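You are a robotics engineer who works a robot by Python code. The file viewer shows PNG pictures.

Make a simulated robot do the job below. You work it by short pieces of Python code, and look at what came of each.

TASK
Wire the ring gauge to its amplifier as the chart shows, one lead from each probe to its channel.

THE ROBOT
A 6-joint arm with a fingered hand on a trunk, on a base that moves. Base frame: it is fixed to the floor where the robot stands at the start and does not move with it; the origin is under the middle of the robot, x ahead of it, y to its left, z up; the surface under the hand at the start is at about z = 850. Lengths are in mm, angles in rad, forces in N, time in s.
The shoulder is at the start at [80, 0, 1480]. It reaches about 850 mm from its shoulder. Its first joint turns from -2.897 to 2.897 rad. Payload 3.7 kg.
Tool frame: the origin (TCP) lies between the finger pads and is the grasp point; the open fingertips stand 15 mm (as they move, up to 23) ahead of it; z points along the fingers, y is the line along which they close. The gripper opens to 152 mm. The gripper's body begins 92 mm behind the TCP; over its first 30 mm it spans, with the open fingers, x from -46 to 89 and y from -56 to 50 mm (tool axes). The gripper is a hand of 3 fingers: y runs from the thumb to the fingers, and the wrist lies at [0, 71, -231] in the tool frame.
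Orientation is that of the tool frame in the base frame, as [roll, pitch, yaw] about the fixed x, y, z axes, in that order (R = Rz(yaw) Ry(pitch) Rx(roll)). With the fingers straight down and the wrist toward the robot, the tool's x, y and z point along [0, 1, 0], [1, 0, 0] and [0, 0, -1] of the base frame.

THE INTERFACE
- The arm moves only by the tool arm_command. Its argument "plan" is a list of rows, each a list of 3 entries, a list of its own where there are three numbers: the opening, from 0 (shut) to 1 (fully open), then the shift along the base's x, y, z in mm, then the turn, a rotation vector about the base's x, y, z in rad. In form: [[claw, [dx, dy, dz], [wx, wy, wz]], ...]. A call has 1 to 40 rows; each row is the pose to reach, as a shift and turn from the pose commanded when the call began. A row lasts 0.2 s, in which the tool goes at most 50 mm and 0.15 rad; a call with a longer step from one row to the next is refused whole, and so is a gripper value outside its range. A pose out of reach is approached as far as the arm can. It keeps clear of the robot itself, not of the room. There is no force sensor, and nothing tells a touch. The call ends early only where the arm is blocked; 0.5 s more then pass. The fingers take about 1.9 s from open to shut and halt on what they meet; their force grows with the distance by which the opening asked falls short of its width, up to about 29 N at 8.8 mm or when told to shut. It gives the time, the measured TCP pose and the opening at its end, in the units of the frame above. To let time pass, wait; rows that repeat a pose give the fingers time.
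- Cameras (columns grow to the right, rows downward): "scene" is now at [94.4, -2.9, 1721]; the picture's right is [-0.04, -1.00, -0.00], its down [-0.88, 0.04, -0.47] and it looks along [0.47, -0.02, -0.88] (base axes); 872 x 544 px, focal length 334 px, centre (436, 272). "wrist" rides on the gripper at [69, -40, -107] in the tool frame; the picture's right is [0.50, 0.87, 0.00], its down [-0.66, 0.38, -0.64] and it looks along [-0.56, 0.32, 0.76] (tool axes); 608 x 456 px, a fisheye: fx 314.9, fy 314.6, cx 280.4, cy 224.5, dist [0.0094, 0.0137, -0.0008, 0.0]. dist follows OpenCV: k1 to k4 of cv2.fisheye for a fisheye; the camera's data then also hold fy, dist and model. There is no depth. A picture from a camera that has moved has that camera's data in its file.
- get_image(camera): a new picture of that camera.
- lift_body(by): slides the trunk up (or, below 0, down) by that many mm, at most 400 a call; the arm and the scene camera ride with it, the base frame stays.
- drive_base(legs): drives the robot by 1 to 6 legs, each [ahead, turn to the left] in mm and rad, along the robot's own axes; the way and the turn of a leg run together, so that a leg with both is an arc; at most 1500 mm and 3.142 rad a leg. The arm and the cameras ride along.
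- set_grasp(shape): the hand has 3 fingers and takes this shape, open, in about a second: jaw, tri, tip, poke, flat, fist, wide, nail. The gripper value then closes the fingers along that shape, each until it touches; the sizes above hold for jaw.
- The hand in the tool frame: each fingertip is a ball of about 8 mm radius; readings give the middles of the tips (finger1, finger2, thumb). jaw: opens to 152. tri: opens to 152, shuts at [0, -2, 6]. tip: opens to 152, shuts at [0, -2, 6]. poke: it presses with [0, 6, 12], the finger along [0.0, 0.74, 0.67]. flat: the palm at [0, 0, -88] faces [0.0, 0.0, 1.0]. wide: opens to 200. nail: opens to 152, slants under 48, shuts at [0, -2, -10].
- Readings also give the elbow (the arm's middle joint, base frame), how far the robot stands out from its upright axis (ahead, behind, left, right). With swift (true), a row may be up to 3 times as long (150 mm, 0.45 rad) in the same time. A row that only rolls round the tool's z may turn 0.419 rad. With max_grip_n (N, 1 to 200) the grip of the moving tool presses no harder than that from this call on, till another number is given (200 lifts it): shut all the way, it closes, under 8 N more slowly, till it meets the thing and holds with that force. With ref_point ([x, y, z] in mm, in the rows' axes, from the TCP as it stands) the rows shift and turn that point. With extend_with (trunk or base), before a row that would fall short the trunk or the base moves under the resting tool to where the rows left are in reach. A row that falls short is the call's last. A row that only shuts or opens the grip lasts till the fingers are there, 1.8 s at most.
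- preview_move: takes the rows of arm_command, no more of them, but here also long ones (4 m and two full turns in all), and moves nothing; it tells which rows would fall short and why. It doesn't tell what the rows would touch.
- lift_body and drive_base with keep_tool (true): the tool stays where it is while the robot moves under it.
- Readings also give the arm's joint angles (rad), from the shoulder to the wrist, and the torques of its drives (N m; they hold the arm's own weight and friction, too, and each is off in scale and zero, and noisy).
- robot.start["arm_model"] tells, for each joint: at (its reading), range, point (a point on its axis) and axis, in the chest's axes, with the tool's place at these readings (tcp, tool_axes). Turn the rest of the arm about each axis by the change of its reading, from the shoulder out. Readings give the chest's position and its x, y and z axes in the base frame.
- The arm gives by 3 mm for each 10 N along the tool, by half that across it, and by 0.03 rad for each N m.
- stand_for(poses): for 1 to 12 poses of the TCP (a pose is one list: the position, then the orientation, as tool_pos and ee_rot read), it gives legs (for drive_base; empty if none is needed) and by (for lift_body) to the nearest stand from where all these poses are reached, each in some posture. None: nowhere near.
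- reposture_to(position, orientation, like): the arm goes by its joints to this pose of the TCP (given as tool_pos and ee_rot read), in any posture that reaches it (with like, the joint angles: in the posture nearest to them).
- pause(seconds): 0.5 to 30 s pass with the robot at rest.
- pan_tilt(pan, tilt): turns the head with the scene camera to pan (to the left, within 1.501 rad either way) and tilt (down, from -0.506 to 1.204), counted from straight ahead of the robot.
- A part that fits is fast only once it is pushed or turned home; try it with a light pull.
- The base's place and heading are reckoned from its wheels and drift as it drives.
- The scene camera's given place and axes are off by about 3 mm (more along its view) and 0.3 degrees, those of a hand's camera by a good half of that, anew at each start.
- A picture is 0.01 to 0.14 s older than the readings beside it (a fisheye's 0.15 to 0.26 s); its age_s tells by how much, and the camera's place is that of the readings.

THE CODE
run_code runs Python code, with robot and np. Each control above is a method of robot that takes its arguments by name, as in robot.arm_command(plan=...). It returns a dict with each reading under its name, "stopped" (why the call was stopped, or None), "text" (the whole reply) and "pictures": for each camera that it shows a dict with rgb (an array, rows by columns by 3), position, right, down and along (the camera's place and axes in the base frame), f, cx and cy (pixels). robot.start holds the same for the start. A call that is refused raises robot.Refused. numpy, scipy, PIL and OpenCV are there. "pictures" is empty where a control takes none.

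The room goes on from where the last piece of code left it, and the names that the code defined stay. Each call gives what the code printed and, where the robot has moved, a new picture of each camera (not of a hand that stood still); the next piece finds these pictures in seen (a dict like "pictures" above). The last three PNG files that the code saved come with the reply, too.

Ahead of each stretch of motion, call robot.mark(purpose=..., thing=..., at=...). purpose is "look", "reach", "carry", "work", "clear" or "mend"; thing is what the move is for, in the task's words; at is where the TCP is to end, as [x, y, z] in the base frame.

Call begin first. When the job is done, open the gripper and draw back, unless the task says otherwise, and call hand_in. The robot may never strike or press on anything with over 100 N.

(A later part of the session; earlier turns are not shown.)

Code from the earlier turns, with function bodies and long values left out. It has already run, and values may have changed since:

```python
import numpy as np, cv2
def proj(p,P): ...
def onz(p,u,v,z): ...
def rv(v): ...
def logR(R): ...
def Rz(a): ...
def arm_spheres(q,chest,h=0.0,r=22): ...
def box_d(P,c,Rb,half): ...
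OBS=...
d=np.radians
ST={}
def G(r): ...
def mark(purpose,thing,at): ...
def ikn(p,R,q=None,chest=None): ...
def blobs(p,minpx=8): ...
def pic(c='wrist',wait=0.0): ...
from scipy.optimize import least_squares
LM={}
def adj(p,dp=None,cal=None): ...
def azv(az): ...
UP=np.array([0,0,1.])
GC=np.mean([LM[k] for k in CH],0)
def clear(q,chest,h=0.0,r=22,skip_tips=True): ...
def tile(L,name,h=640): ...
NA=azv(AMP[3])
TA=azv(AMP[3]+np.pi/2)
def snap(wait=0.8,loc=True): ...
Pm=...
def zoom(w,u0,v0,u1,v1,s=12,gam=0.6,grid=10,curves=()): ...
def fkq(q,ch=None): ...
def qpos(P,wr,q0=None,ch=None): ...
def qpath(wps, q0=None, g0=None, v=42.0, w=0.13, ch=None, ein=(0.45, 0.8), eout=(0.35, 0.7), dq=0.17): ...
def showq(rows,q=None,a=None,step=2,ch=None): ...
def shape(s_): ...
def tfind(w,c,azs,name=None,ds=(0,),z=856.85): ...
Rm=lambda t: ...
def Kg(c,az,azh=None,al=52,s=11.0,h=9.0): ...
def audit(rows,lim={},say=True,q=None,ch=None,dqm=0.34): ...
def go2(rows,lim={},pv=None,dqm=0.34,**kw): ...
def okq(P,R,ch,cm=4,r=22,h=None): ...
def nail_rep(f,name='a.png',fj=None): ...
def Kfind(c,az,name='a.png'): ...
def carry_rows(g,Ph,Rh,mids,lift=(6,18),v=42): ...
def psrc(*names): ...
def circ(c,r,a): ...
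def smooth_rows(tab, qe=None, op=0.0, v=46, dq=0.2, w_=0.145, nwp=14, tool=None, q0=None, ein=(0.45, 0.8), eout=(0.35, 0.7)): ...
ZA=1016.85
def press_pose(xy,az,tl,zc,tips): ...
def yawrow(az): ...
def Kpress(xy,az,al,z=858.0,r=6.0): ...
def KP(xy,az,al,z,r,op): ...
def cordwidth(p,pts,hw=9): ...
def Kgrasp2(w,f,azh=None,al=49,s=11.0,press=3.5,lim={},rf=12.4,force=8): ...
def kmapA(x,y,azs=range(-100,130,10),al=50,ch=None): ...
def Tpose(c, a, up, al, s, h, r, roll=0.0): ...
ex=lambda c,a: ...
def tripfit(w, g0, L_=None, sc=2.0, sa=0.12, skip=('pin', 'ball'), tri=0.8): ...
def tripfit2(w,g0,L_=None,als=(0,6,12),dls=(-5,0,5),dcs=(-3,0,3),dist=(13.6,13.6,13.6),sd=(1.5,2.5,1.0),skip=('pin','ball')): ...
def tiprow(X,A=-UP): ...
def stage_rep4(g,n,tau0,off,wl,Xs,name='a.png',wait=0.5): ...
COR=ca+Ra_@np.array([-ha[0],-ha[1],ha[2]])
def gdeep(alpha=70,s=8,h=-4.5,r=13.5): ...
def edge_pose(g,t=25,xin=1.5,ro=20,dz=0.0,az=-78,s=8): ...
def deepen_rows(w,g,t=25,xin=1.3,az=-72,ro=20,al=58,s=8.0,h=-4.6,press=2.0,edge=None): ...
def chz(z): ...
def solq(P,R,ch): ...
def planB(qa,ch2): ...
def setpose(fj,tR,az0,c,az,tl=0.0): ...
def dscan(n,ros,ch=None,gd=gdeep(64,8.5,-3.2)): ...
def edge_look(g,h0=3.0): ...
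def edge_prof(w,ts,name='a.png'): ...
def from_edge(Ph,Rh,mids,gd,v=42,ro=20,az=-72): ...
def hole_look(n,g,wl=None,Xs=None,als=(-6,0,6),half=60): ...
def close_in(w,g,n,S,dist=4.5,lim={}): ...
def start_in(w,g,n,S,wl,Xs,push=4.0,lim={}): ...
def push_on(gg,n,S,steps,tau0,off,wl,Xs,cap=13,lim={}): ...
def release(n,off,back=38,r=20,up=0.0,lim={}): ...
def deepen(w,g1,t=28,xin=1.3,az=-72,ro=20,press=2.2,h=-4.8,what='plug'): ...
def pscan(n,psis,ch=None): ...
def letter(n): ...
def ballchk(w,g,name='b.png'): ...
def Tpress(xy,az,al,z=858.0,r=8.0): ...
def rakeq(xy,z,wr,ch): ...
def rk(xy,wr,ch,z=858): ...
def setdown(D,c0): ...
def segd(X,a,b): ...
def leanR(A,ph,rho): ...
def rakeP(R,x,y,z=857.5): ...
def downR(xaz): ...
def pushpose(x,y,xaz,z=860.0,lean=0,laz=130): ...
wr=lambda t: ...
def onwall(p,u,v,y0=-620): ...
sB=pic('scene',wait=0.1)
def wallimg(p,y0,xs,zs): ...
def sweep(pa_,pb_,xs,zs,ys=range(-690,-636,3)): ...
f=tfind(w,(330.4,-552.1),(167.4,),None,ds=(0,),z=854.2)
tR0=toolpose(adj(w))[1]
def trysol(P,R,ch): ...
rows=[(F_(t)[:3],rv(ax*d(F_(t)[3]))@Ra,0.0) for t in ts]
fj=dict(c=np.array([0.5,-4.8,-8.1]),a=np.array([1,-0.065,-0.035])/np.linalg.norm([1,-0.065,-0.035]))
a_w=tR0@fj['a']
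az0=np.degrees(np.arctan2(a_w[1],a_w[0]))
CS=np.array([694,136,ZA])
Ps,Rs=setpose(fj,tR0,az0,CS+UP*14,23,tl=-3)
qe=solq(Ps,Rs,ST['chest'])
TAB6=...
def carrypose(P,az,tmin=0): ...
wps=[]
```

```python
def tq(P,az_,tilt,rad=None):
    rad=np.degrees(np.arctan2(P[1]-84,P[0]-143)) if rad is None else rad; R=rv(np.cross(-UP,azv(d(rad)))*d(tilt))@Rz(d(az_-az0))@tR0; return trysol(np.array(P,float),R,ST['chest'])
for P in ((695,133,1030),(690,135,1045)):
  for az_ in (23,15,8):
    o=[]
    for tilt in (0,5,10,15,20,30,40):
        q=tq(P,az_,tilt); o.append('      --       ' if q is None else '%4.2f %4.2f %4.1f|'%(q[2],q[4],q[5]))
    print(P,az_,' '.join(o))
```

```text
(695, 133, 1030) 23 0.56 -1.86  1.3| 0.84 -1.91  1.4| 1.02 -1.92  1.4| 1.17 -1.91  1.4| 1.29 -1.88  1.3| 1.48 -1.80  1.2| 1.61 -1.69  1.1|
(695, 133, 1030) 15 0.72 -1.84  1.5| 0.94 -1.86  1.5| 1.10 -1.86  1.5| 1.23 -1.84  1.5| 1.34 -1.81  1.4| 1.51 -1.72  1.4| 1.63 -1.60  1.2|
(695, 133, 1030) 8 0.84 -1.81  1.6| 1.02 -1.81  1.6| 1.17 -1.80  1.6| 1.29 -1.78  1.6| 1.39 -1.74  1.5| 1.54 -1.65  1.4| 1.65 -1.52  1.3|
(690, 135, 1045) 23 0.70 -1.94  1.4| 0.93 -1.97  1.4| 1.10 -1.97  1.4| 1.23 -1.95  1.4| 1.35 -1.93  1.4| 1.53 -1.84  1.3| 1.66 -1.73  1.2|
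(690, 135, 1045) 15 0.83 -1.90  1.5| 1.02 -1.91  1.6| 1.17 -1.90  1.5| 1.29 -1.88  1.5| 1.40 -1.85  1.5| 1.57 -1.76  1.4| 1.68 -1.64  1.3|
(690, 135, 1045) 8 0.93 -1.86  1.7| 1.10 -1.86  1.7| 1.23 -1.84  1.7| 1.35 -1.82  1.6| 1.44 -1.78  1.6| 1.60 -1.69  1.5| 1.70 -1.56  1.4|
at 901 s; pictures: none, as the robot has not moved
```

```python
wps=[(qpos((600,-440,1198),(-0.74,-1.02,-1.6)),0.0),(qpos((630,-280,1205),(-0.48,-1.45,-1.25)),0.0),(qpos((640,-120,1185),(-0.16,-1.72,-0.7)),0.0),(qpos((618,0,1120),(0.1,-1.84,-0.05)),0.0),
     (qpos((614,66,1086),(0.28,-1.86,0.5)),0.0),(qpos((655,120,1062),(0.46,-1.84,0.95)),0.0),(tq((688,135,1040),23,22),0.0),(tq((695,133,1029),22,8),0.0)]
Ps,Rs=setpose(fj,tR0,az0,CS+UP*13,22,tl=-3); qe=solq(Ps,Rs,ST['chest'])
rows=qpath(wps+[(qe,0.0)],v=42,w=0.14,dq=0.19); showq(rows,a=fj['a'],step=2); audit(rows,{'amp':-22,'chart':25})
q=ikn(ST['cp'],ST['cR'])
for P,R,op in rows[-12:]:
    q=ikn(P,R,solq(P,R,ST['chest'])); S=arm_spheres(q,ST['chest'],ST['h'],30); cA,RA,hA=OBS['amp']; dd=box_d(S[:,:3],cA,RA,hA)-S[:,3]; dd[[17,18,22,23,27,28]]=99; print(round(dd.min()),dd.argmin(),np.round(P+R@fj['c']),end=' | ')
```

```text
0 [ 571. -516. 1191.] [ 0.84  0.82  1.21 -0.85 -0.82 -1.68] z [ 0.5 -0.6 -0.6] az -177 el -36
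2 [ 598. -447. 1198.] [ 0.75  0.71  1.46 -0.75 -1.   -1.61] z [ 0.6 -0.6 -0.5] az 177 el -47
4 [ 616. -373. 1203.] [ 0.67  0.62  1.7  -0.64 -1.21 -1.48] z [ 0.7 -0.5 -0.5] az 163 el -58
6 [ 626. -306. 1206.] [ 0.61  0.54  1.88 -0.52 -1.39 -1.32] z [ 0.8 -0.4 -0.4] az 135 el -63
8 [ 636. -235. 1202.] [ 0.54  0.46  2.02 -0.4  -1.54 -1.12] z [ 0.9 -0.3 -0.3] az 110 el -57
10 [ 640. -169. 1197.] [ 0.47  0.38  2.14 -0.26 -1.65 -0.9 ] z [ 0.9 -0.2 -0.3] az 97 el -46
12 [ 639. -107. 1179.] [ 0.39  0.3   2.21 -0.13 -1.74 -0.64] z [ 1.  -0.1 -0.2] az 92 el -31
14 [ 627.  -49. 1145.] [ 0.3   0.2   2.25 -0.02 -1.8  -0.36] z [ 1.  -0.1 -0.2] az 90 el -16
16 [ 618.   -0. 1120.] [ 0.21  0.14  2.28  0.1  -1.84 -0.05] z [ 1.  -0.1 -0.3] az 86 el 0
18 [ 618.   40. 1104.] [ 0.11  0.13  2.26  0.21 -1.86  0.28] z [ 0.9 -0.1 -0.4] az 79 el 13
20 [ 616.   77. 1079.] [ 0.04  0.15  2.21  0.31 -1.86  0.6 ] z [ 0.9 -0.1 -0.5] az 70 el 24
22 [ 648.  115. 1065.] [-0.03  0.28  2.02  0.43 -1.84  0.89] z [ 0.8 -0.1 -0.6] az 57 el 32
24 [ 669.  130. 1051.] [-0.02  0.42  1.81  0.58 -1.85  1.12] z [ 0.7 -0.  -0.8] az 41 el 33
26 [ 679.  136. 1042.] [ 0.03  0.56  1.58  0.73 -1.89  1.29] z [ 0.5  0.  -0.9] az 28 el 28
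28 [ 695.  134. 1035.] [ 0.04  0.75  1.22  0.77 -1.91  1.37] z [ 0.3  0.1 -1. ] az 23 el 17
30 [ 695.  132. 1027.] [ 0.02  0.93  0.84  0.72 -1.9   1.38] z [ 0.1  0.  -1. ] az 22 el 6
32 [ 695.  131. 1022.] [ 0.    1.02  0.64  0.67 -1.86  1.35] z [ 0. -0. -1.] az 22 el 1
rows 33 q end [ 0.    1.02  0.64  0.67 -1.86  1.35] q5 -1.91..-0.82 q6 -1.68..1.38 elbow 0.51 {'amp': (-3, 22, 32), 'chart': (21, 34, 11)}
Traceback (most recent call last):
  File "code654", line 4, in <module>
    rows=qpath(wps+[(qe,0.0)],v=42,w=0.14,dq=0.19); showq(rows,a=fj['a'],step=2); audit(rows,{'amp':-22,'chart':25})
                                                                                  ~~~~~^^^^^^^^^^^^^^^^^^^^^^^^^^^^^
  File "code195", line 15, in audit
    if bad: raise RuntimeError('audit: '+'; '.join(bad))
            ^^^^^^^^^^^^^^^^^^^^^^^^^^^^^^^^^^^^^^^^^^^^
RuntimeError: audit: chart (21, 34, 11)
at 901 s; pictures: none, as the robot has not moved
```

```python
wps[1]=(qpos((645,-280,1210),(-0.48,-1.45,-1.25)),0.0); wps[2]=(qpos((662,-120,1195),(-0.16,-1.72,-0.7)),0.0); wps[3]=(qpos((626,0,1128),(0.1,-1.84,-0.05)),0.0)
rows=qpath(wps+[(qe,0.0)],v=42,w=0.14,dq=0.19); audit(rows,{'amp':-22,'chart':35})
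for P,R,op in rows[-12:]:
    q=solq(P,R,ST['chest']); S=arm_spheres(q,ST['chest'],ST['h'],30); cA,RA,hA=OBS['amp']; dd=box_d(S[:,:3],cA,RA,hA)-S[:,3]; dd[[17,18,22,23,27,28]]=99; print(round(dd.min()),dd.argmin(),np.round(P+R@fj['c']),end=' | '); assert dd.min()>5
mark('carry',"last lead's plug onto the amplifier's top",Ps); go2(rows,{'amp':-22,'chart':35},max_grip_n=5)
w,fj2=nail_rep(f,fj=fj); print(w['tips'])
E=[COR+TA*t for t in np.linspace(0,330,60)]; E2=[COR+NA*t for t in np.linspace(0,200,25)]
zoom(w,0,0,607,455,s=2,gam=0.8,grid=50,curves=[(proj(adj(w),E),(0,255,0)),(proj(adj(w),E2),(0,255,0))]).save('b.png')
```

```text
rows 33 q end [ 0.    1.02  0.64  0.67 -1.86  1.35] q5 -1.91..-0.82 q6 -1.68..1.38 elbow 0.51 {'amp': (-3, 22, 32)}
82 24 [ 622.  101. 1073.] | 68 24 [ 640.  119. 1068.] | 58 24 [ 654.  129. 1061.] | 53 24 [ 662.  135. 1055.] | 48 29 [ 668.  139. 1051.] | 44 29 [ 674.  140. 1049.] | 42 29 [ 683.  139. 1048.] | 41 29 [ 691.  138. 1043.] | 41 29 [ 693.  137. 1038.] | 42 29 [ 693.  137. 1035.] | 42 29 [ 694.  136. 1032.] | 40 24 [ 694.  136. 1030.] | rows 33 q end [ 0.    1.02  0.64  0.67 -1.86  1.35] q5 -1.91..-0.82 q6 -1.68..1.38 elbow 0.51 {'amp': (-3, 22, 32)}
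in hand c [ 0.31 -4.44 -6.61] a [ 0.98 -0.11 -0.14] fingers (along,lat,up) [ 13.03 -14.76   2.83 -14.74 -11.54   6.59   1.22  14.06   2.84] plug at [ 694.58  134.65 1032.05] cmd-tool [-0.73  0.82 -3.7 ]
[[ 14.3   8.9 -11.3]
 [-13.9   8.7 -11. ]
 [ -0.4 -18.5  -9.6]]
at 908 s; pictures: scene, wrist, a.png, b.png
```

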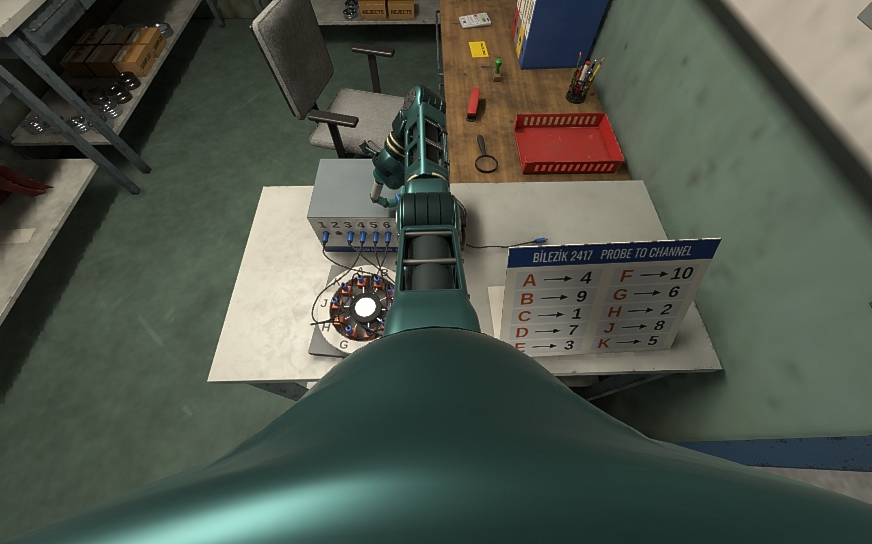

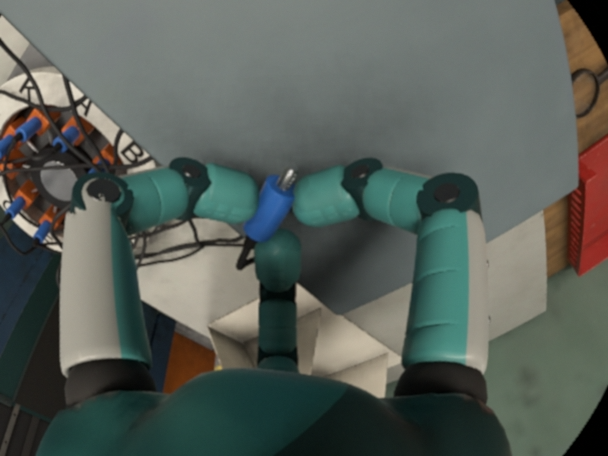

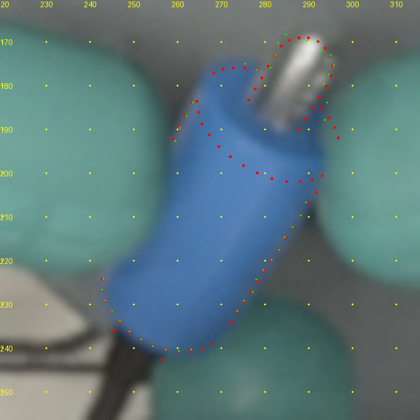

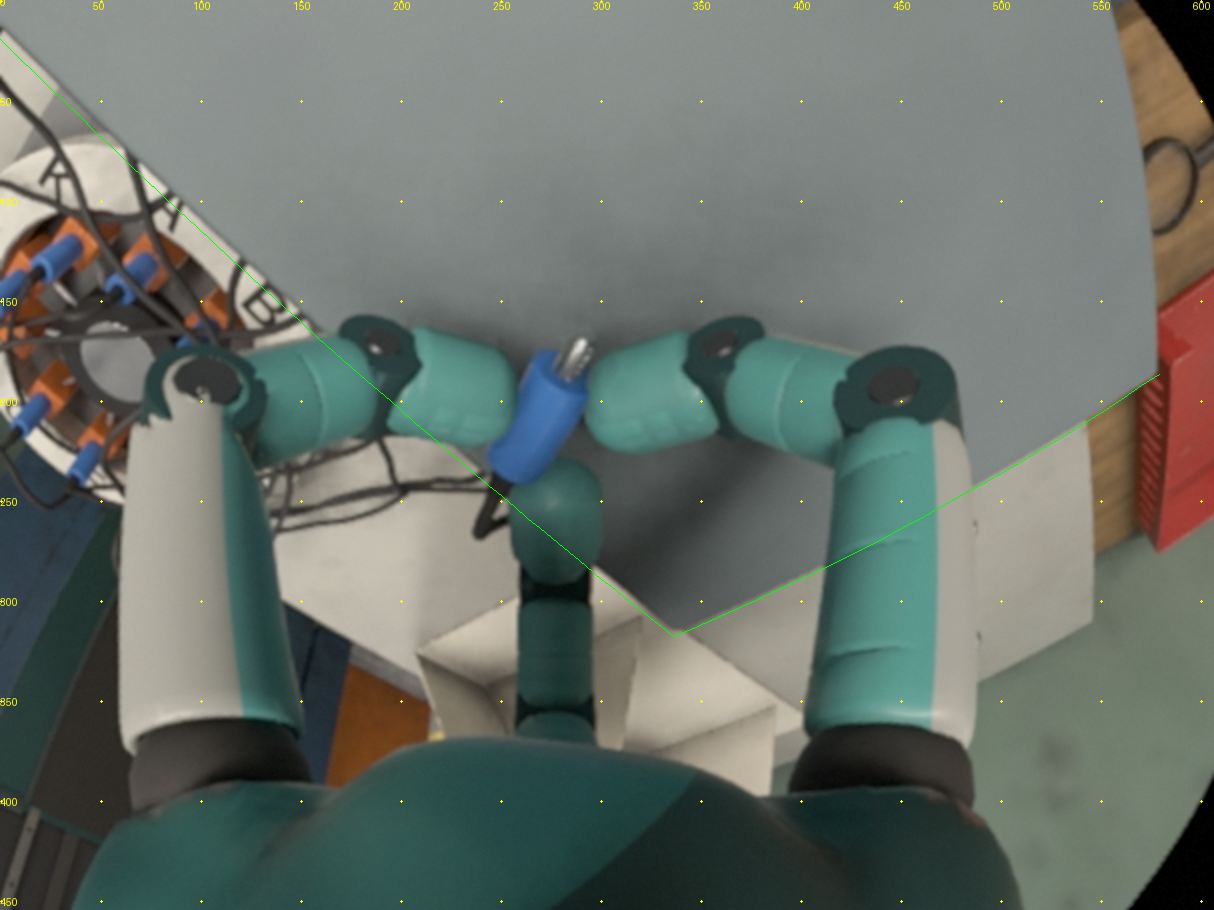

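```python
Pa,Ra=ST['cp'].copy(),ST['cR'].copy()
for D in ((5,0,-15),(7,0,-15),(7,-4,-15),(-3,0,21),(-6,0,23),(0,0,10)):
    q=trysol(Pa+D,Ra,ST['chest']); print(D,None if q is None else np.round(q,2))
for c_,az_ in (((700,134),20),((700,134),26),((700,134),32),((700,134),10)):
    Pk,Rk=Kg(np.r_[c_,ZA],az_,az_,51); qk=okq(Pk,Rk,ST['chest'],cm=-50); ql_=okq(Pk-Rk[:,2]*15+UP*15,Rk,ST['chest'],cm=-50); print(az_,None if qk is None else np.round(qk,2),None if ql_ is None else np.round(ql_,2))
```

```text
(5, 0, -15) [ 0.    1.08  0.44  0.65 -1.75  1.27]
(7, 0, -15) [ 0.    1.12  0.37  0.64 -1.72  1.24]
(7, -4, -15) [ 0.01  1.12  0.36  0.64 -1.72  1.24]
(-3, 0, 21) [ 0.    1.    0.76  0.69 -1.94  1.42]
(-6, 0, 23) [ 0.    0.98  0.8   0.69 -1.96  1.44]
(0, 0, 10) [ 0.    1.02  0.68  0.67 -1.89  1.38]
20 [ 0.12  0.45  1.56  0.77 -1.81  0.55] [ 0.13  0.45  1.66  0.79 -1.89  0.62]
26 [ 0.14  0.5   1.49  0.79 -1.87  0.45] [ 0.16  0.49  1.59  0.82 -1.95  0.51]
32 [ 0.16  0.54  1.41  0.81 -1.93  0.33] None
10 [ 0.06  0.4   1.66  0.7  -1.7   0.73] [ 0.07  0.4   1.76  0.72 -1.79  0.8 ]
at 908 s; pictures: none, as the robot has not moved
```

```python
D=np.array([5,0,-15.]); rows=[(Pa+D*[0.7,0.7,0.5],Ra,0.0),(Pa+D,Ra,0.0)]
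go2(rows,{'amp':-22},max_grip_n=5)
mark('clear',"last lead's plug on the amplifier's top",Pa+[-3,0,21])
go2([(Pa+D,Ra,G(24)),(Pa+D+UP*7,Ra,G(24)),(Pa+D+UP*22+[-3,0,0],Ra,G(30)),(Pa+[-3,0,21],Ra,G(42))],{'amp':-22},max_grip_n=29)
shape('jaw'); w=snap(); o=[(onz(adj(w),*c_,ZA),a_) for c_,a_ in blobs(adj(w),25) if a_>400]; c=min(o,key=lambda x:np.linalg.norm(x[0][:2]-[700,134]))[0]
L_=[]; f=tfind(w,c[:2],(8,16,24,32),L_,ds=(-3,0,3),z=ZA); print(f); tile(L_,'a.png',h=420)
```

```text
rows 2 q end [ 0.    1.08  0.44  0.65 -1.75  1.27] q5 -1.80..-1.75 q6 1.27..1.31 elbow 1.43 {'amp': (-18, 22, 1)}
rows 4 q end [ 0.    1.    0.76  0.69 -1.94  1.42] q5 -1.94..-1.75 q6 1.27..1.42 elbow 1.38 {'amp': (-18, 22, 0)}
{'c': array([ 696.13,  137.58, 1016.85]), 'a': array([0.88, 0.47, 0.  ]), 'n': 56, 'inl': 45.44775762138367, 'rms': 0.44, 'az': 27.996961275341782, 'sd': array([0.1, 0.4])}
at 912 s; pictures: scene, wrist, a.png
```

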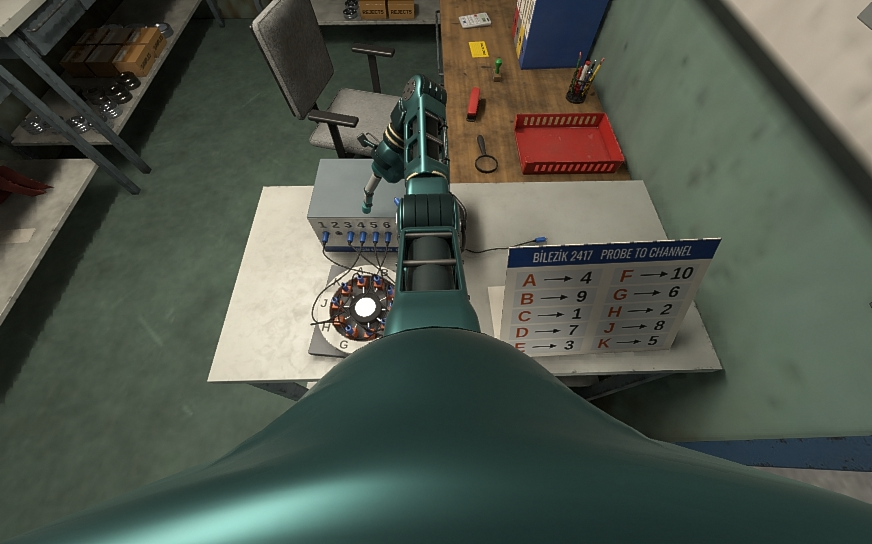

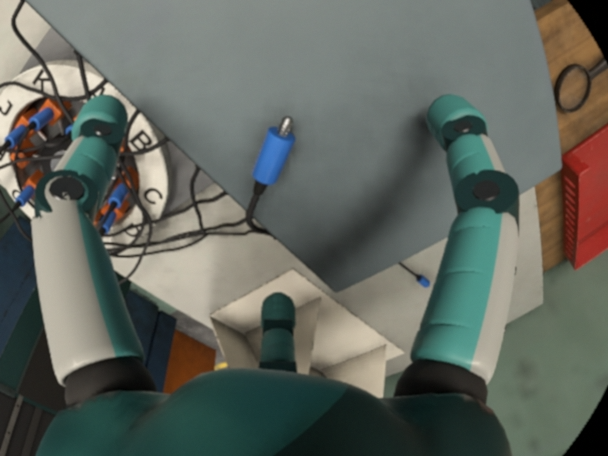

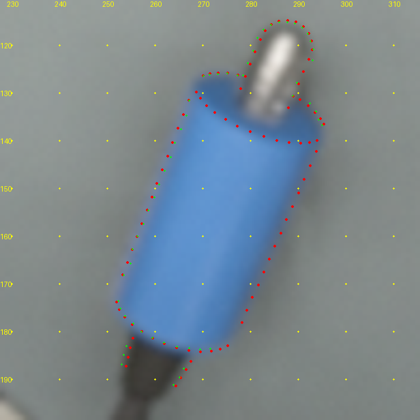

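```python
c=f['c'].copy(); az=f['az']; Pk,Rk=Kg(c,az,23,51); Pl=Pk-Rk[:,2]*20+UP*13; ql=okq(Pl,Rk,ST['chest'],cm=-50); print(np.round(Pl),np.round(ql,2))
q0=ikn(ST['cp'],ST['cR']); qm=0.55*q0+0.45*ql; print(np.round(fkq(qm)[0]))
Pm,Rm=fkq(qm); Rm=rv(logR(Rk@ST['cR'].T)*0.45)@ST['cR']; Pm=0.55*ST['cp']+0.45*Pl+UP*5; qm=solq(Pm,Rm,ST['chest']); print(np.round(qm,2))
rows=qpath([(qm,G(34)),(ql,G(22))],v=30,w=0.115,dq=0.15); showq(rows,step=1); audit(rows,{'amp':0})
q=q0
for i,(P,R,op) in enumerate(rows):
    q=ikn(P,R,q); r_=max(8+76*op,84-8*max(0,i-1)); print(i,round(r_),clear(q,ST['chest'],ST['h'],r=r_)['amp'],end=' | ')
```

```text
[ 680.  131. 1057.] [ 0.14  0.45  1.67  0.82 -1.93  0.58]
[ 709.  125. 1028.]
Traceback (most recent call last):
  File "code658", line 3, in <module>
    Pm,Rm=fkq(qm); Rm=rv(logR(Rk@ST['cR'].T)*0.45)@ST['cR']; Pm=0.55*ST['cp']+0.45*Pl+UP*5; qm=solq(Pm,Rm,ST['chest']); print(np.round(qm,2))
                                                                                               ~~~~^^^^^^^^^^^^^^^^^^^
  File "code508", line 3, in solq
    s=[q for q in ika(P,R,ch,ST['h'],margin=0.02) if abs(q[3])<2.3 and elb(q)>0 and q[2]>0.25]; return s[0]
                                                                                                       ~^^^
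IndexError: list index out of range
at 912 s; pictures: none, as the robot has not moved
```

```python
def qz(z,y,wr,q3):
    s_=least_squares(lambda x:(fkq(np.r_[x,q3,wr])[0]-[0,y,z])[1:],[0.05,0.7]); return np.r_[s_.x,q3,wr]
wps=[]
for t,z_ in ((0.3,1047),(0.65,1052)):
    wr=q0[3:]+(ql[3:]-q0[3:])*t; wr[1]=-1.975; q3=q0[2]+(ql[2]-q0[2])*min(1,t*1.25); q=qz(z_,131,wr,q3); print(np.round(q,2),np.round(fkq(q)[0]),np.round(fkq(q)[1][:,2],2)); wps.append((q,G(45 if t<0.5 else 24)))
rows=qpath(wps+[(ql,G(22))],v=30,w=0.11,dq=0.13); showq(rows,step=1); audit(rows,{'amp':0})
q=q0
for i,(P,R,op) in enumerate(rows):
    q=ikn(P,R,q); r_=max(8+76*op,84-8*max(0,i-1)); S=arm_spheres(q,ST['chest'],ST['h'],r_); print(i,round(r_),clear(q,ST['chest'],ST['h'],r=r_)['amp'],round((segd(S[:,:3],c-f['a']*25,c+f['a']*15)-S[:,3]-7).min()),end=' | ')
```

```text
[ 0.03  0.84  1.1   0.73 -1.98  1.17] [ 710.  131. 1047.] [ 0.3   0.07 -0.95]
[ 0.08  0.6   1.5   0.77 -1.98  0.88] [ 696.  131. 1052.] [ 0.57  0.19 -0.8 ]
0 [ 695.  131. 1044.] [ 0.01  0.98  0.8   0.69 -1.94  1.39] z [ 0. -0. -1.] 
1 [ 701.  131. 1045.] [ 0.01  0.95  0.88  0.7  -1.96  1.33] z [ 0.1  0.  -1. ] 
2 [ 705.  131. 1046.] [ 0.02  0.9   0.98  0.71 -1.97  1.26] z [ 0.2  0.  -1. ] 
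3 [ 709.  131. 1047.] [ 0.03  0.85  1.07  0.72 -1.97  1.19] z [ 0.3  0.1 -1. ] 
4 [ 711.  131. 1048.] [ 0.04  0.8   1.17  0.73 -1.98  1.12] z [ 0.4  0.1 -0.9] 
5 [ 710.  131. 1050.] [ 0.05  0.74  1.28  0.74 -1.98  1.05] z [ 0.4  0.1 -0.9] 
6 [ 705.  131. 1051.] [ 0.07  0.67  1.39  0.76 -1.98  0.98] z [ 0.5  0.1 -0.9] 
7 [ 698.  131. 1052.] [ 0.08  0.61  1.48  0.77 -1.98  0.89] z [ 0.6  0.2 -0.8] 
8 [ 691.  131. 1053.] [ 0.1   0.55  1.56  0.78 -1.97  0.8 ] z [ 0.6  0.2 -0.8] 
9 [ 686.  131. 1055.] [ 0.12  0.5   1.62  0.8  -1.95  0.69] z [ 0.7  0.3 -0.7] 
10 [ 682.  131. 1056.] [ 0.13  0.47  1.65  0.81 -1.94  0.62] z [ 0.7  0.3 -0.7] 
11 [ 680.  131. 1057.] [ 0.14  0.45  1.67  0.82 -1.93  0.58] z [ 0.7  0.3 -0.6] 
rows 12 q end [ 0.14  0.45  1.67  0.82 -1.93  0.58] q5 -1.98..-1.93 q6 0.58..1.39 elbow 0.84 {'amp': (13, 27, 2)}
0 84 (17, 22) 55 | 1 84 (14, 27) 52 | 2 76 (11, 27) 44 | 3 68 (9, 27) 38 | 4 60 (9, 27) 34 | 5 52 (11, 27) 28 | 6 44 (13, 27) 23 | 7 36 (16, 27) 19 | 8 28 (19, 27) 17 | 9 23 (23, 27) 16 | 10 22 (25, 27) 17 | 11 22 (26, 22) 17 |
at 912 s; pictures: none, as the robot has not moved
```

```python
mark('reach',"last lead's plug",Pk); go2(rows,{'amp':0},max_grip_n=29)
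w,f=Kfind(c,az)
```

```text
rows 12 q end [ 0.14  0.45  1.67  0.82 -1.93  0.58] q5 -1.98..-1.93 q6 0.58..1.39 elbow 0.84 {'amp': (13, 27, 2)}
{'c': array([ 696.  ,  137.22, 1016.85]), 'a': array([0.89, 0.46, 0.  ]), 'n': 35, 'inl': 24.51448344873106, 'rms': 0.46, 'az': 27.459559949306026, 'sd': array([0.2, 0.7])} cmd-tool [ 0.93  3.02 -2.59]
at 915 s; pictures: scene, wrist, a.png
```

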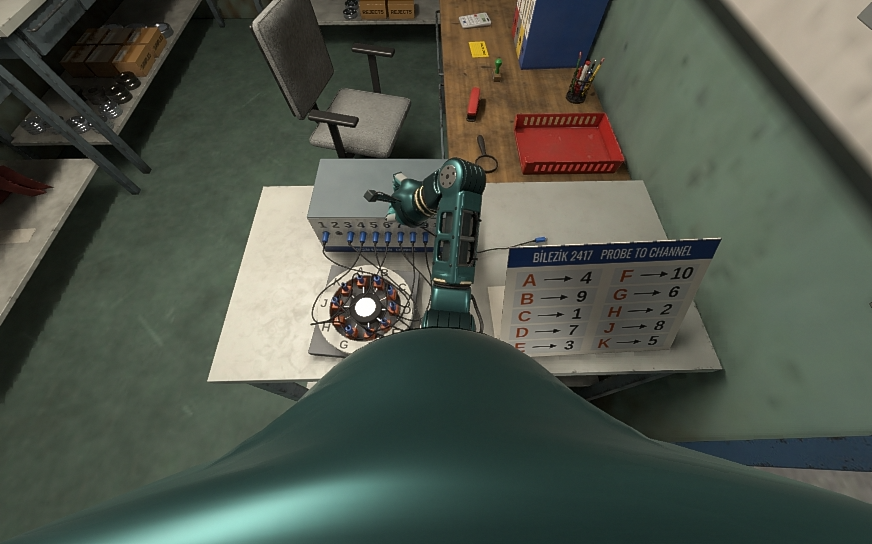

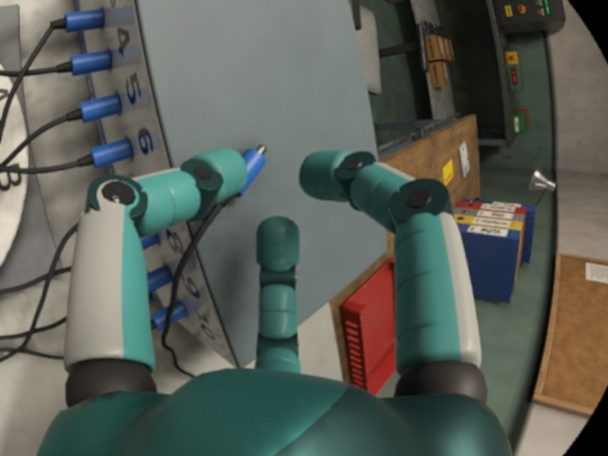

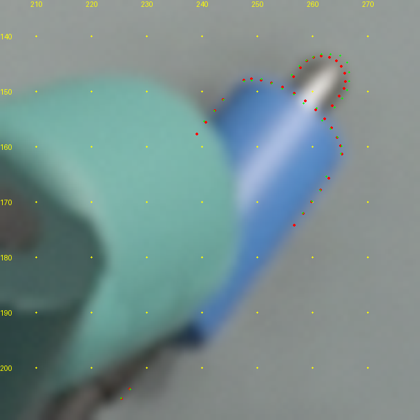

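```python
w,f2,g=Kgrasp2(w,f,azh=24,al=51,s=10.8,press=4.0,rf=13.8,force=7,lim={'amp':-12})
```

```text
rows 6 q end [ 0.12  0.46  1.52  0.78 -1.83  0.48] q5 -1.91..-1.83 q6 0.48..0.55 elbow 0.85 {'amp': (-4, 22, 4)}
cmd-tool [ 0.04  1.77 -5.45] c [ 697.99  137.75 1016.85] az 26.9 n 43 rms 0.34 fingers [  3.5    0.14  17.92  -5.58 -11.88   4.59  -4.38  13.87   5.09] s=7.9 h=4.8
gap 20.1 r [ 8.15 14.5  15.21] z [2.  3.9 3.3] half 12.89
at 917 s; pictures: scene, wrist, a.png
```

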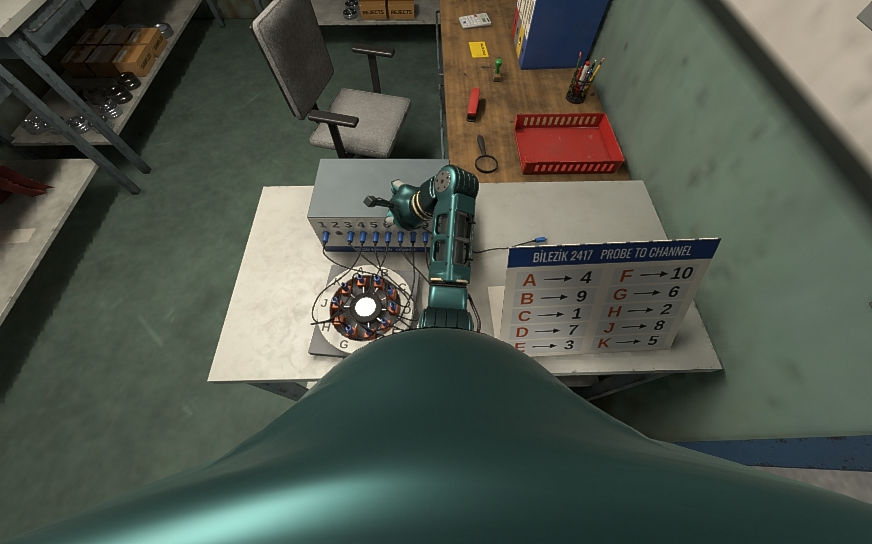

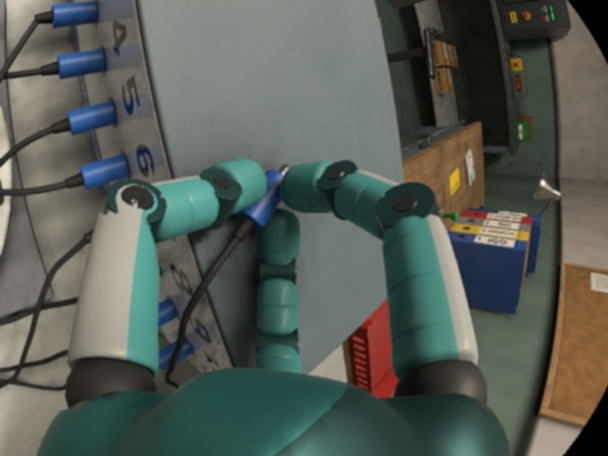

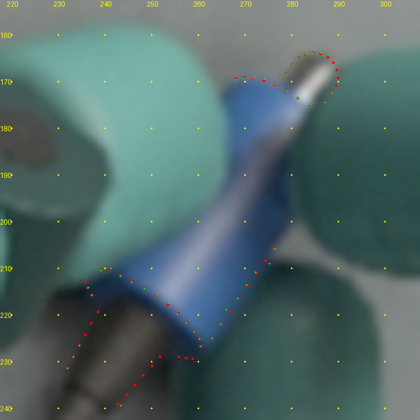

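```python
Ph,Rh=edge_pose(g,t=28,xin=1.0,ro=22,az=-69,dz=8,s=9)
rows=carry_rows(g,Ph,Rh,[(0.25,(714,140,1052)),(0.6,(655,68,1058)),(0.92,(636,18,1040))],lift=(6,16),v=36)
showq(rows,a=g['a'],step=3)
mark('carry',"last lead's plug, by the amplifier's edge",Ph)
go2(rows,{'amp':-6,'chart':18},max_grip_n=7)
w,g1=edge_look(g); edge_prof(w,None,'b.png')
```

```text
0 [ 695.  138. 1030.] [ 0.12  0.47  1.53  0.79 -1.85  0.49] z [ 0.7  0.3 -0.6] az 27 el 0
3 [ 696.  146. 1052.] [ 0.03  0.42  1.72  0.66 -1.77  0.74] z [ 0.8  0.1 -0.6] az 16 el 0
6 [ 679.  131. 1066.] [-0.08  0.3   1.93  0.43 -1.61  1.1 ] z [ 0.8 -0.2 -0.6] az -4 el 3
9 [ 643.   99. 1069.] [-0.14  0.18  2.09  0.22 -1.45  1.44] z [ 0.7 -0.4 -0.6] az -25 el 5
12 [ 626.   65. 1065.] [-0.18  0.13  2.1  -0.   -1.28  1.8 ] z [ 0.6 -0.5 -0.6] az -45 el 4
15 [ 621.   39. 1051.] [-0.21  0.11  2.02 -0.26 -1.1   2.21] z [ 0.5 -0.6 -0.6] az -64 el 1
17 [ 649.   40. 1037.] [-0.21  0.2   1.86 -0.34 -1.04  2.34] z [ 0.5 -0.7 -0.6] az -69 el 0
rows 18 q end [-0.21  0.2   1.86 -0.34 -1.04  2.34] q5 -1.87..-1.04 q6 0.49..2.34 elbow 0.50 {'amp': (3, 22, 0)}
gap 18.8 r [12.7  14.86 16.21] z [3.6 5.5 4.9] half 13.54
scores [(39.0, 43), (38.9, 43), (38.7, 43), (38.5, 43), (38.3, 43), (38.3, 43)]
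c [-5.68 -4.64 10.03] a [0.69 0.27 0.68] tip [ 9.72  1.34 25.16] rms 0.45 52 alpha 42.5 fing [ 10.11  -1.7   18.26  -4.93 -13.44   3.03  -2.24  13.49   3.53]
   sd [0.7 1.1]
cmd-tool [ 1.69  0.51 -1.  ]
camera [ -0.15  87.63 149.08]
at 921 s; pictures: scene, wrist, a.png, b.png
```

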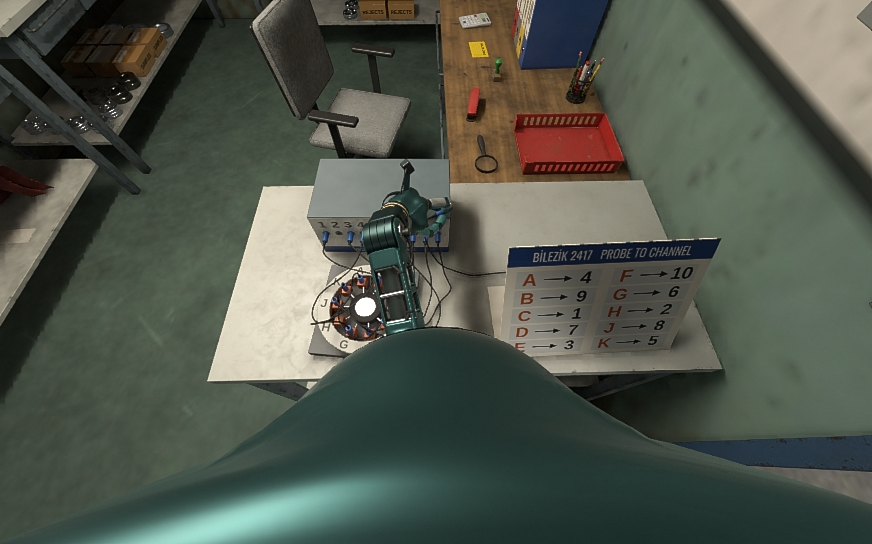

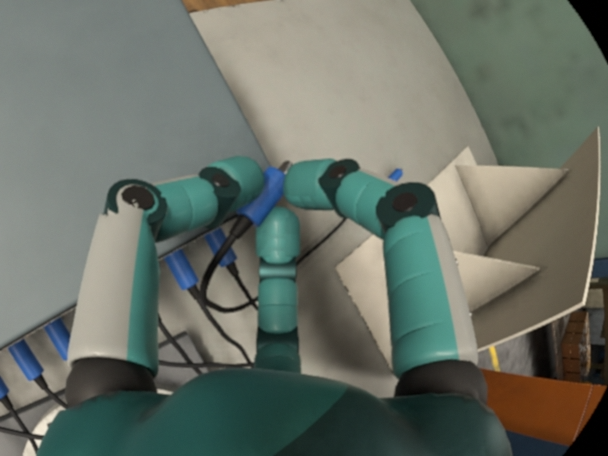

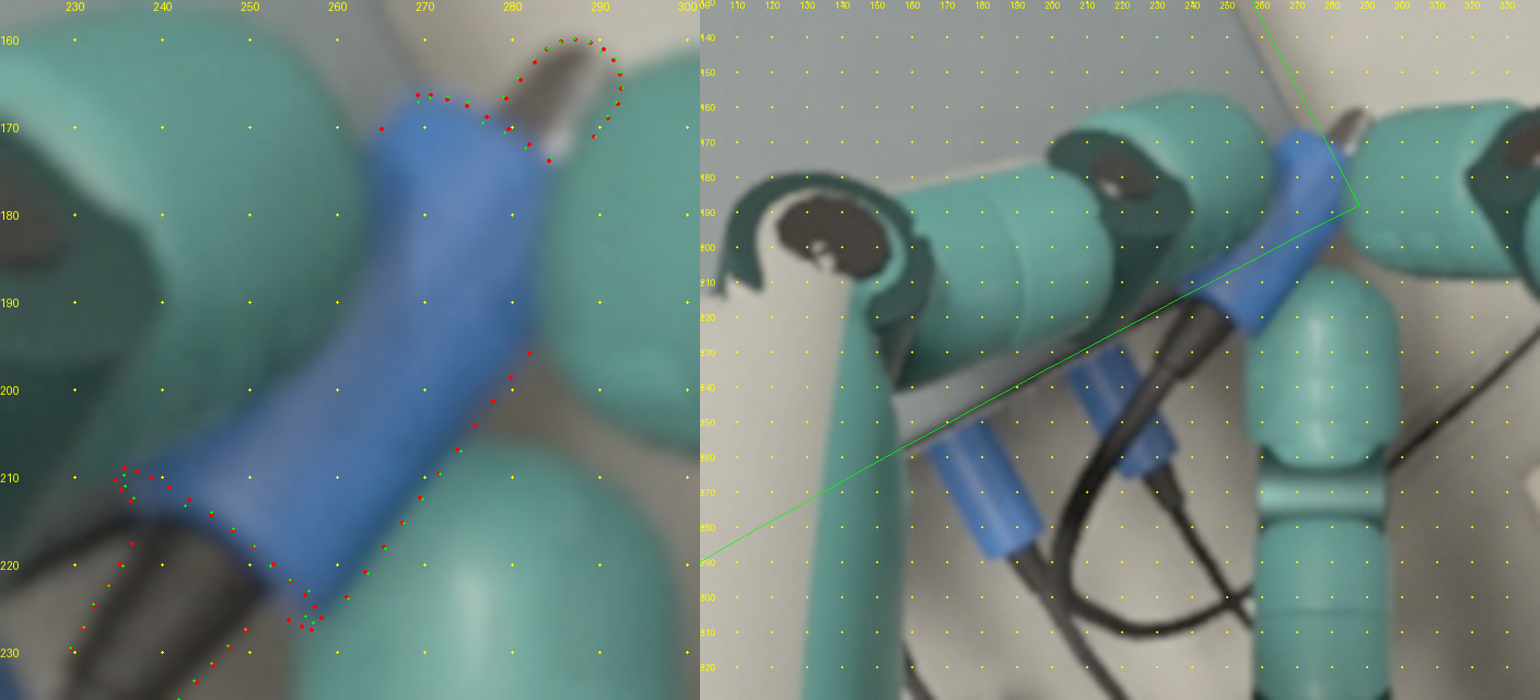

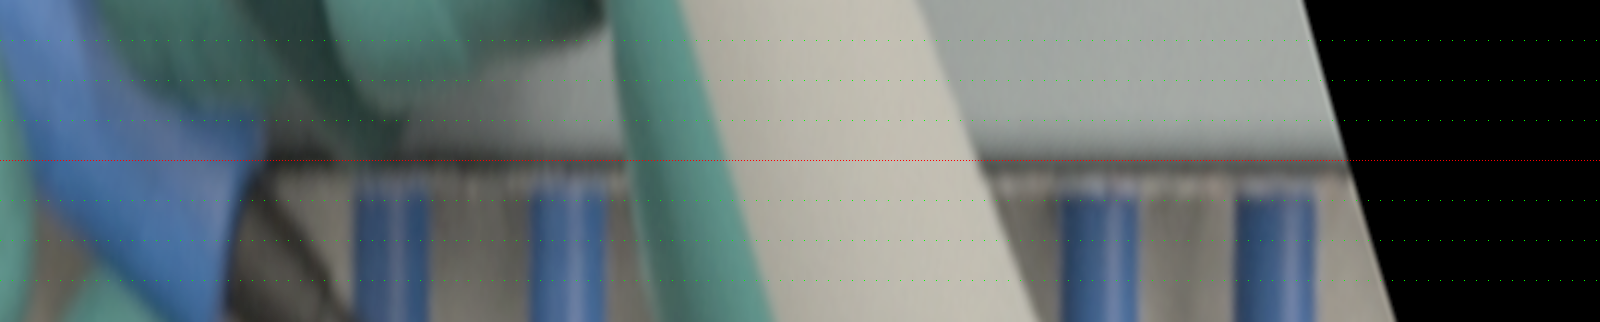

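```python
w,f=deepen(w,g1,t=28,xin=0.9,ro=23,h=-5.3,az=-71,what="last lead's plug")
```

```text
rows 2 q end [-0.15  0.22  1.87 -0.21 -1.08  2.38] q5 -1.08..-1.06 q6 2.36..2.38 elbow 0.60 {'amp': (2, 27, 1)}
rows 5 q end [-0.28  0.17  1.72 -0.57 -0.88  2.47] q5 -1.05..-0.88 q6 2.38..2.47 elbow 0.57 {'amp': (-4, 22, 3)}
gap 19.1 r [12.7  15.59 16.21] z [3.6 4.9 4.9] half 13.92
force [ 3.3   0.12 -4.58]
cmd-tool [ 2.34 -0.93 -5.31]
{'c': array([ 655.78,   39.99, 1016.85]), 'a': array([ 0.35, -0.94,  0.  ]), 'n': 42, 'inl': 27.70541610167277, 'rms': 0.53, 'az': -69.39142894023261, 'sd': array([0.2, 0.5])} [ 654.69   37.58 1016.85]
fingers [  4.51  -0.43  16.14  -5.5  -14.16  -2.09  -4.44  13.65  -1.81] s 7.9 h -2.0
at 924 s; pictures: scene, wrist, a.png
```

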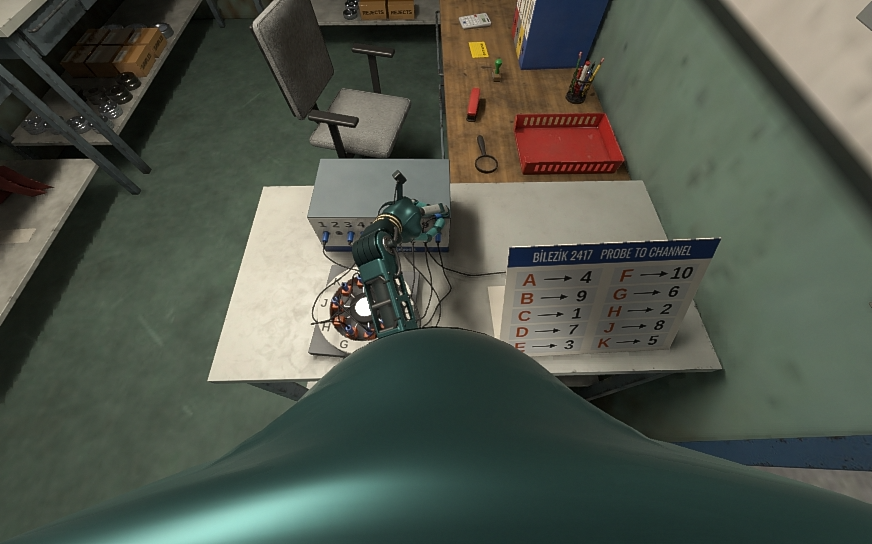

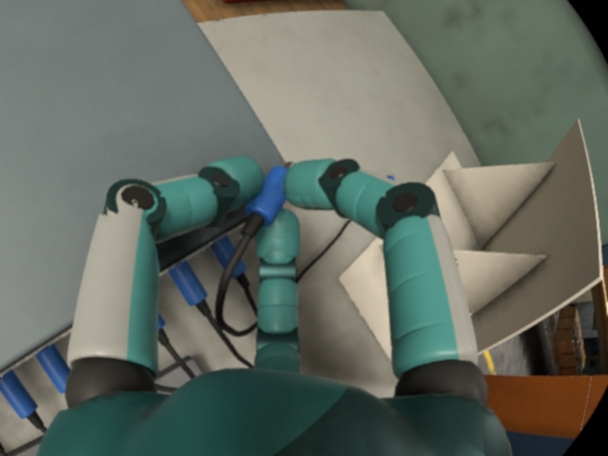

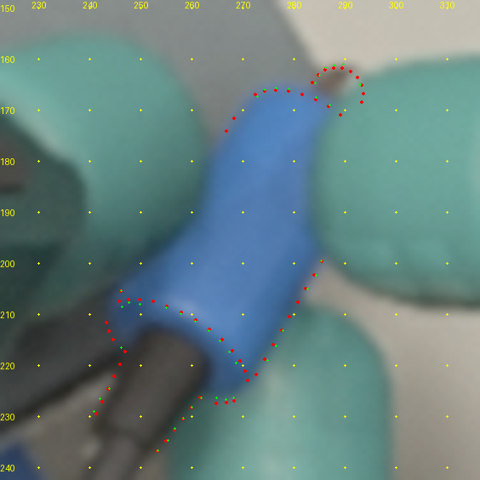

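```python
gd=gdeep(62,8,-2.3)
pscan('H',range(-180,180,20))
print({k:np.round(LM[k]) for k in 'GHJKAF'},GC)
sC=pic('scene',wait=0.2)
cv=lambda p:[(proj(p,circ(LM['H'],r_,UP)),(0,255,0)) for r_ in (3,)]
tile([zoom(sB,240,195,340,295,s=8,gam=0.7,grid=10,curves=cv(sB)),zoom(sC,305,275,372,342,s=12,gam=0.7,grid=10,curves=cv(sC))],'a.png',h=800)
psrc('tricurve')
```

```text
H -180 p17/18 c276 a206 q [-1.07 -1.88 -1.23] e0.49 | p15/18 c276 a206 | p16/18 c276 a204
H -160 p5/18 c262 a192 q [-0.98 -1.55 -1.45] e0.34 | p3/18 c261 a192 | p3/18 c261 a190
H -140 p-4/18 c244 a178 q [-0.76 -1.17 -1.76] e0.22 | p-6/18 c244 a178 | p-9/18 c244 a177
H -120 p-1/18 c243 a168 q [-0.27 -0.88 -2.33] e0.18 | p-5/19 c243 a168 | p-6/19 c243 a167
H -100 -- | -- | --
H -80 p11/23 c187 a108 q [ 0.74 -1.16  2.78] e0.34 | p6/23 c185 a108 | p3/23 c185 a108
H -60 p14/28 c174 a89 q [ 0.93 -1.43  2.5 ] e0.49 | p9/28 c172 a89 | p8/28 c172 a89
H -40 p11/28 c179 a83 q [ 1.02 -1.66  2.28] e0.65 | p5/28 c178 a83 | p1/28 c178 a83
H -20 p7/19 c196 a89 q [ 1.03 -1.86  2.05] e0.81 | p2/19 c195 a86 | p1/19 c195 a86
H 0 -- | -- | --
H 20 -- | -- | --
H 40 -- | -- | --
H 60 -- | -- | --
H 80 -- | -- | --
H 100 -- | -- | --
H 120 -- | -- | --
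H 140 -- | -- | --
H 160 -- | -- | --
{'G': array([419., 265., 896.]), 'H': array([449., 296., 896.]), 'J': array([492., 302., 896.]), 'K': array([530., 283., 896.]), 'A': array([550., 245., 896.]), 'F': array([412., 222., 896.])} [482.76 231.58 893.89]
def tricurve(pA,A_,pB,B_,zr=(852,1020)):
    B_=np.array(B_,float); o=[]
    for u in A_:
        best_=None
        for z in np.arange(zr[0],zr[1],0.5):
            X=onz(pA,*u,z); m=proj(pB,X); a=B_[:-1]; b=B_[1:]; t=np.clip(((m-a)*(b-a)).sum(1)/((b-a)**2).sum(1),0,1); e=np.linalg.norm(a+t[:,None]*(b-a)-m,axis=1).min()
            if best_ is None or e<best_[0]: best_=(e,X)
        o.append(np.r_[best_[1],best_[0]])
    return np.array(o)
at 924 s; pictures: a.png
```

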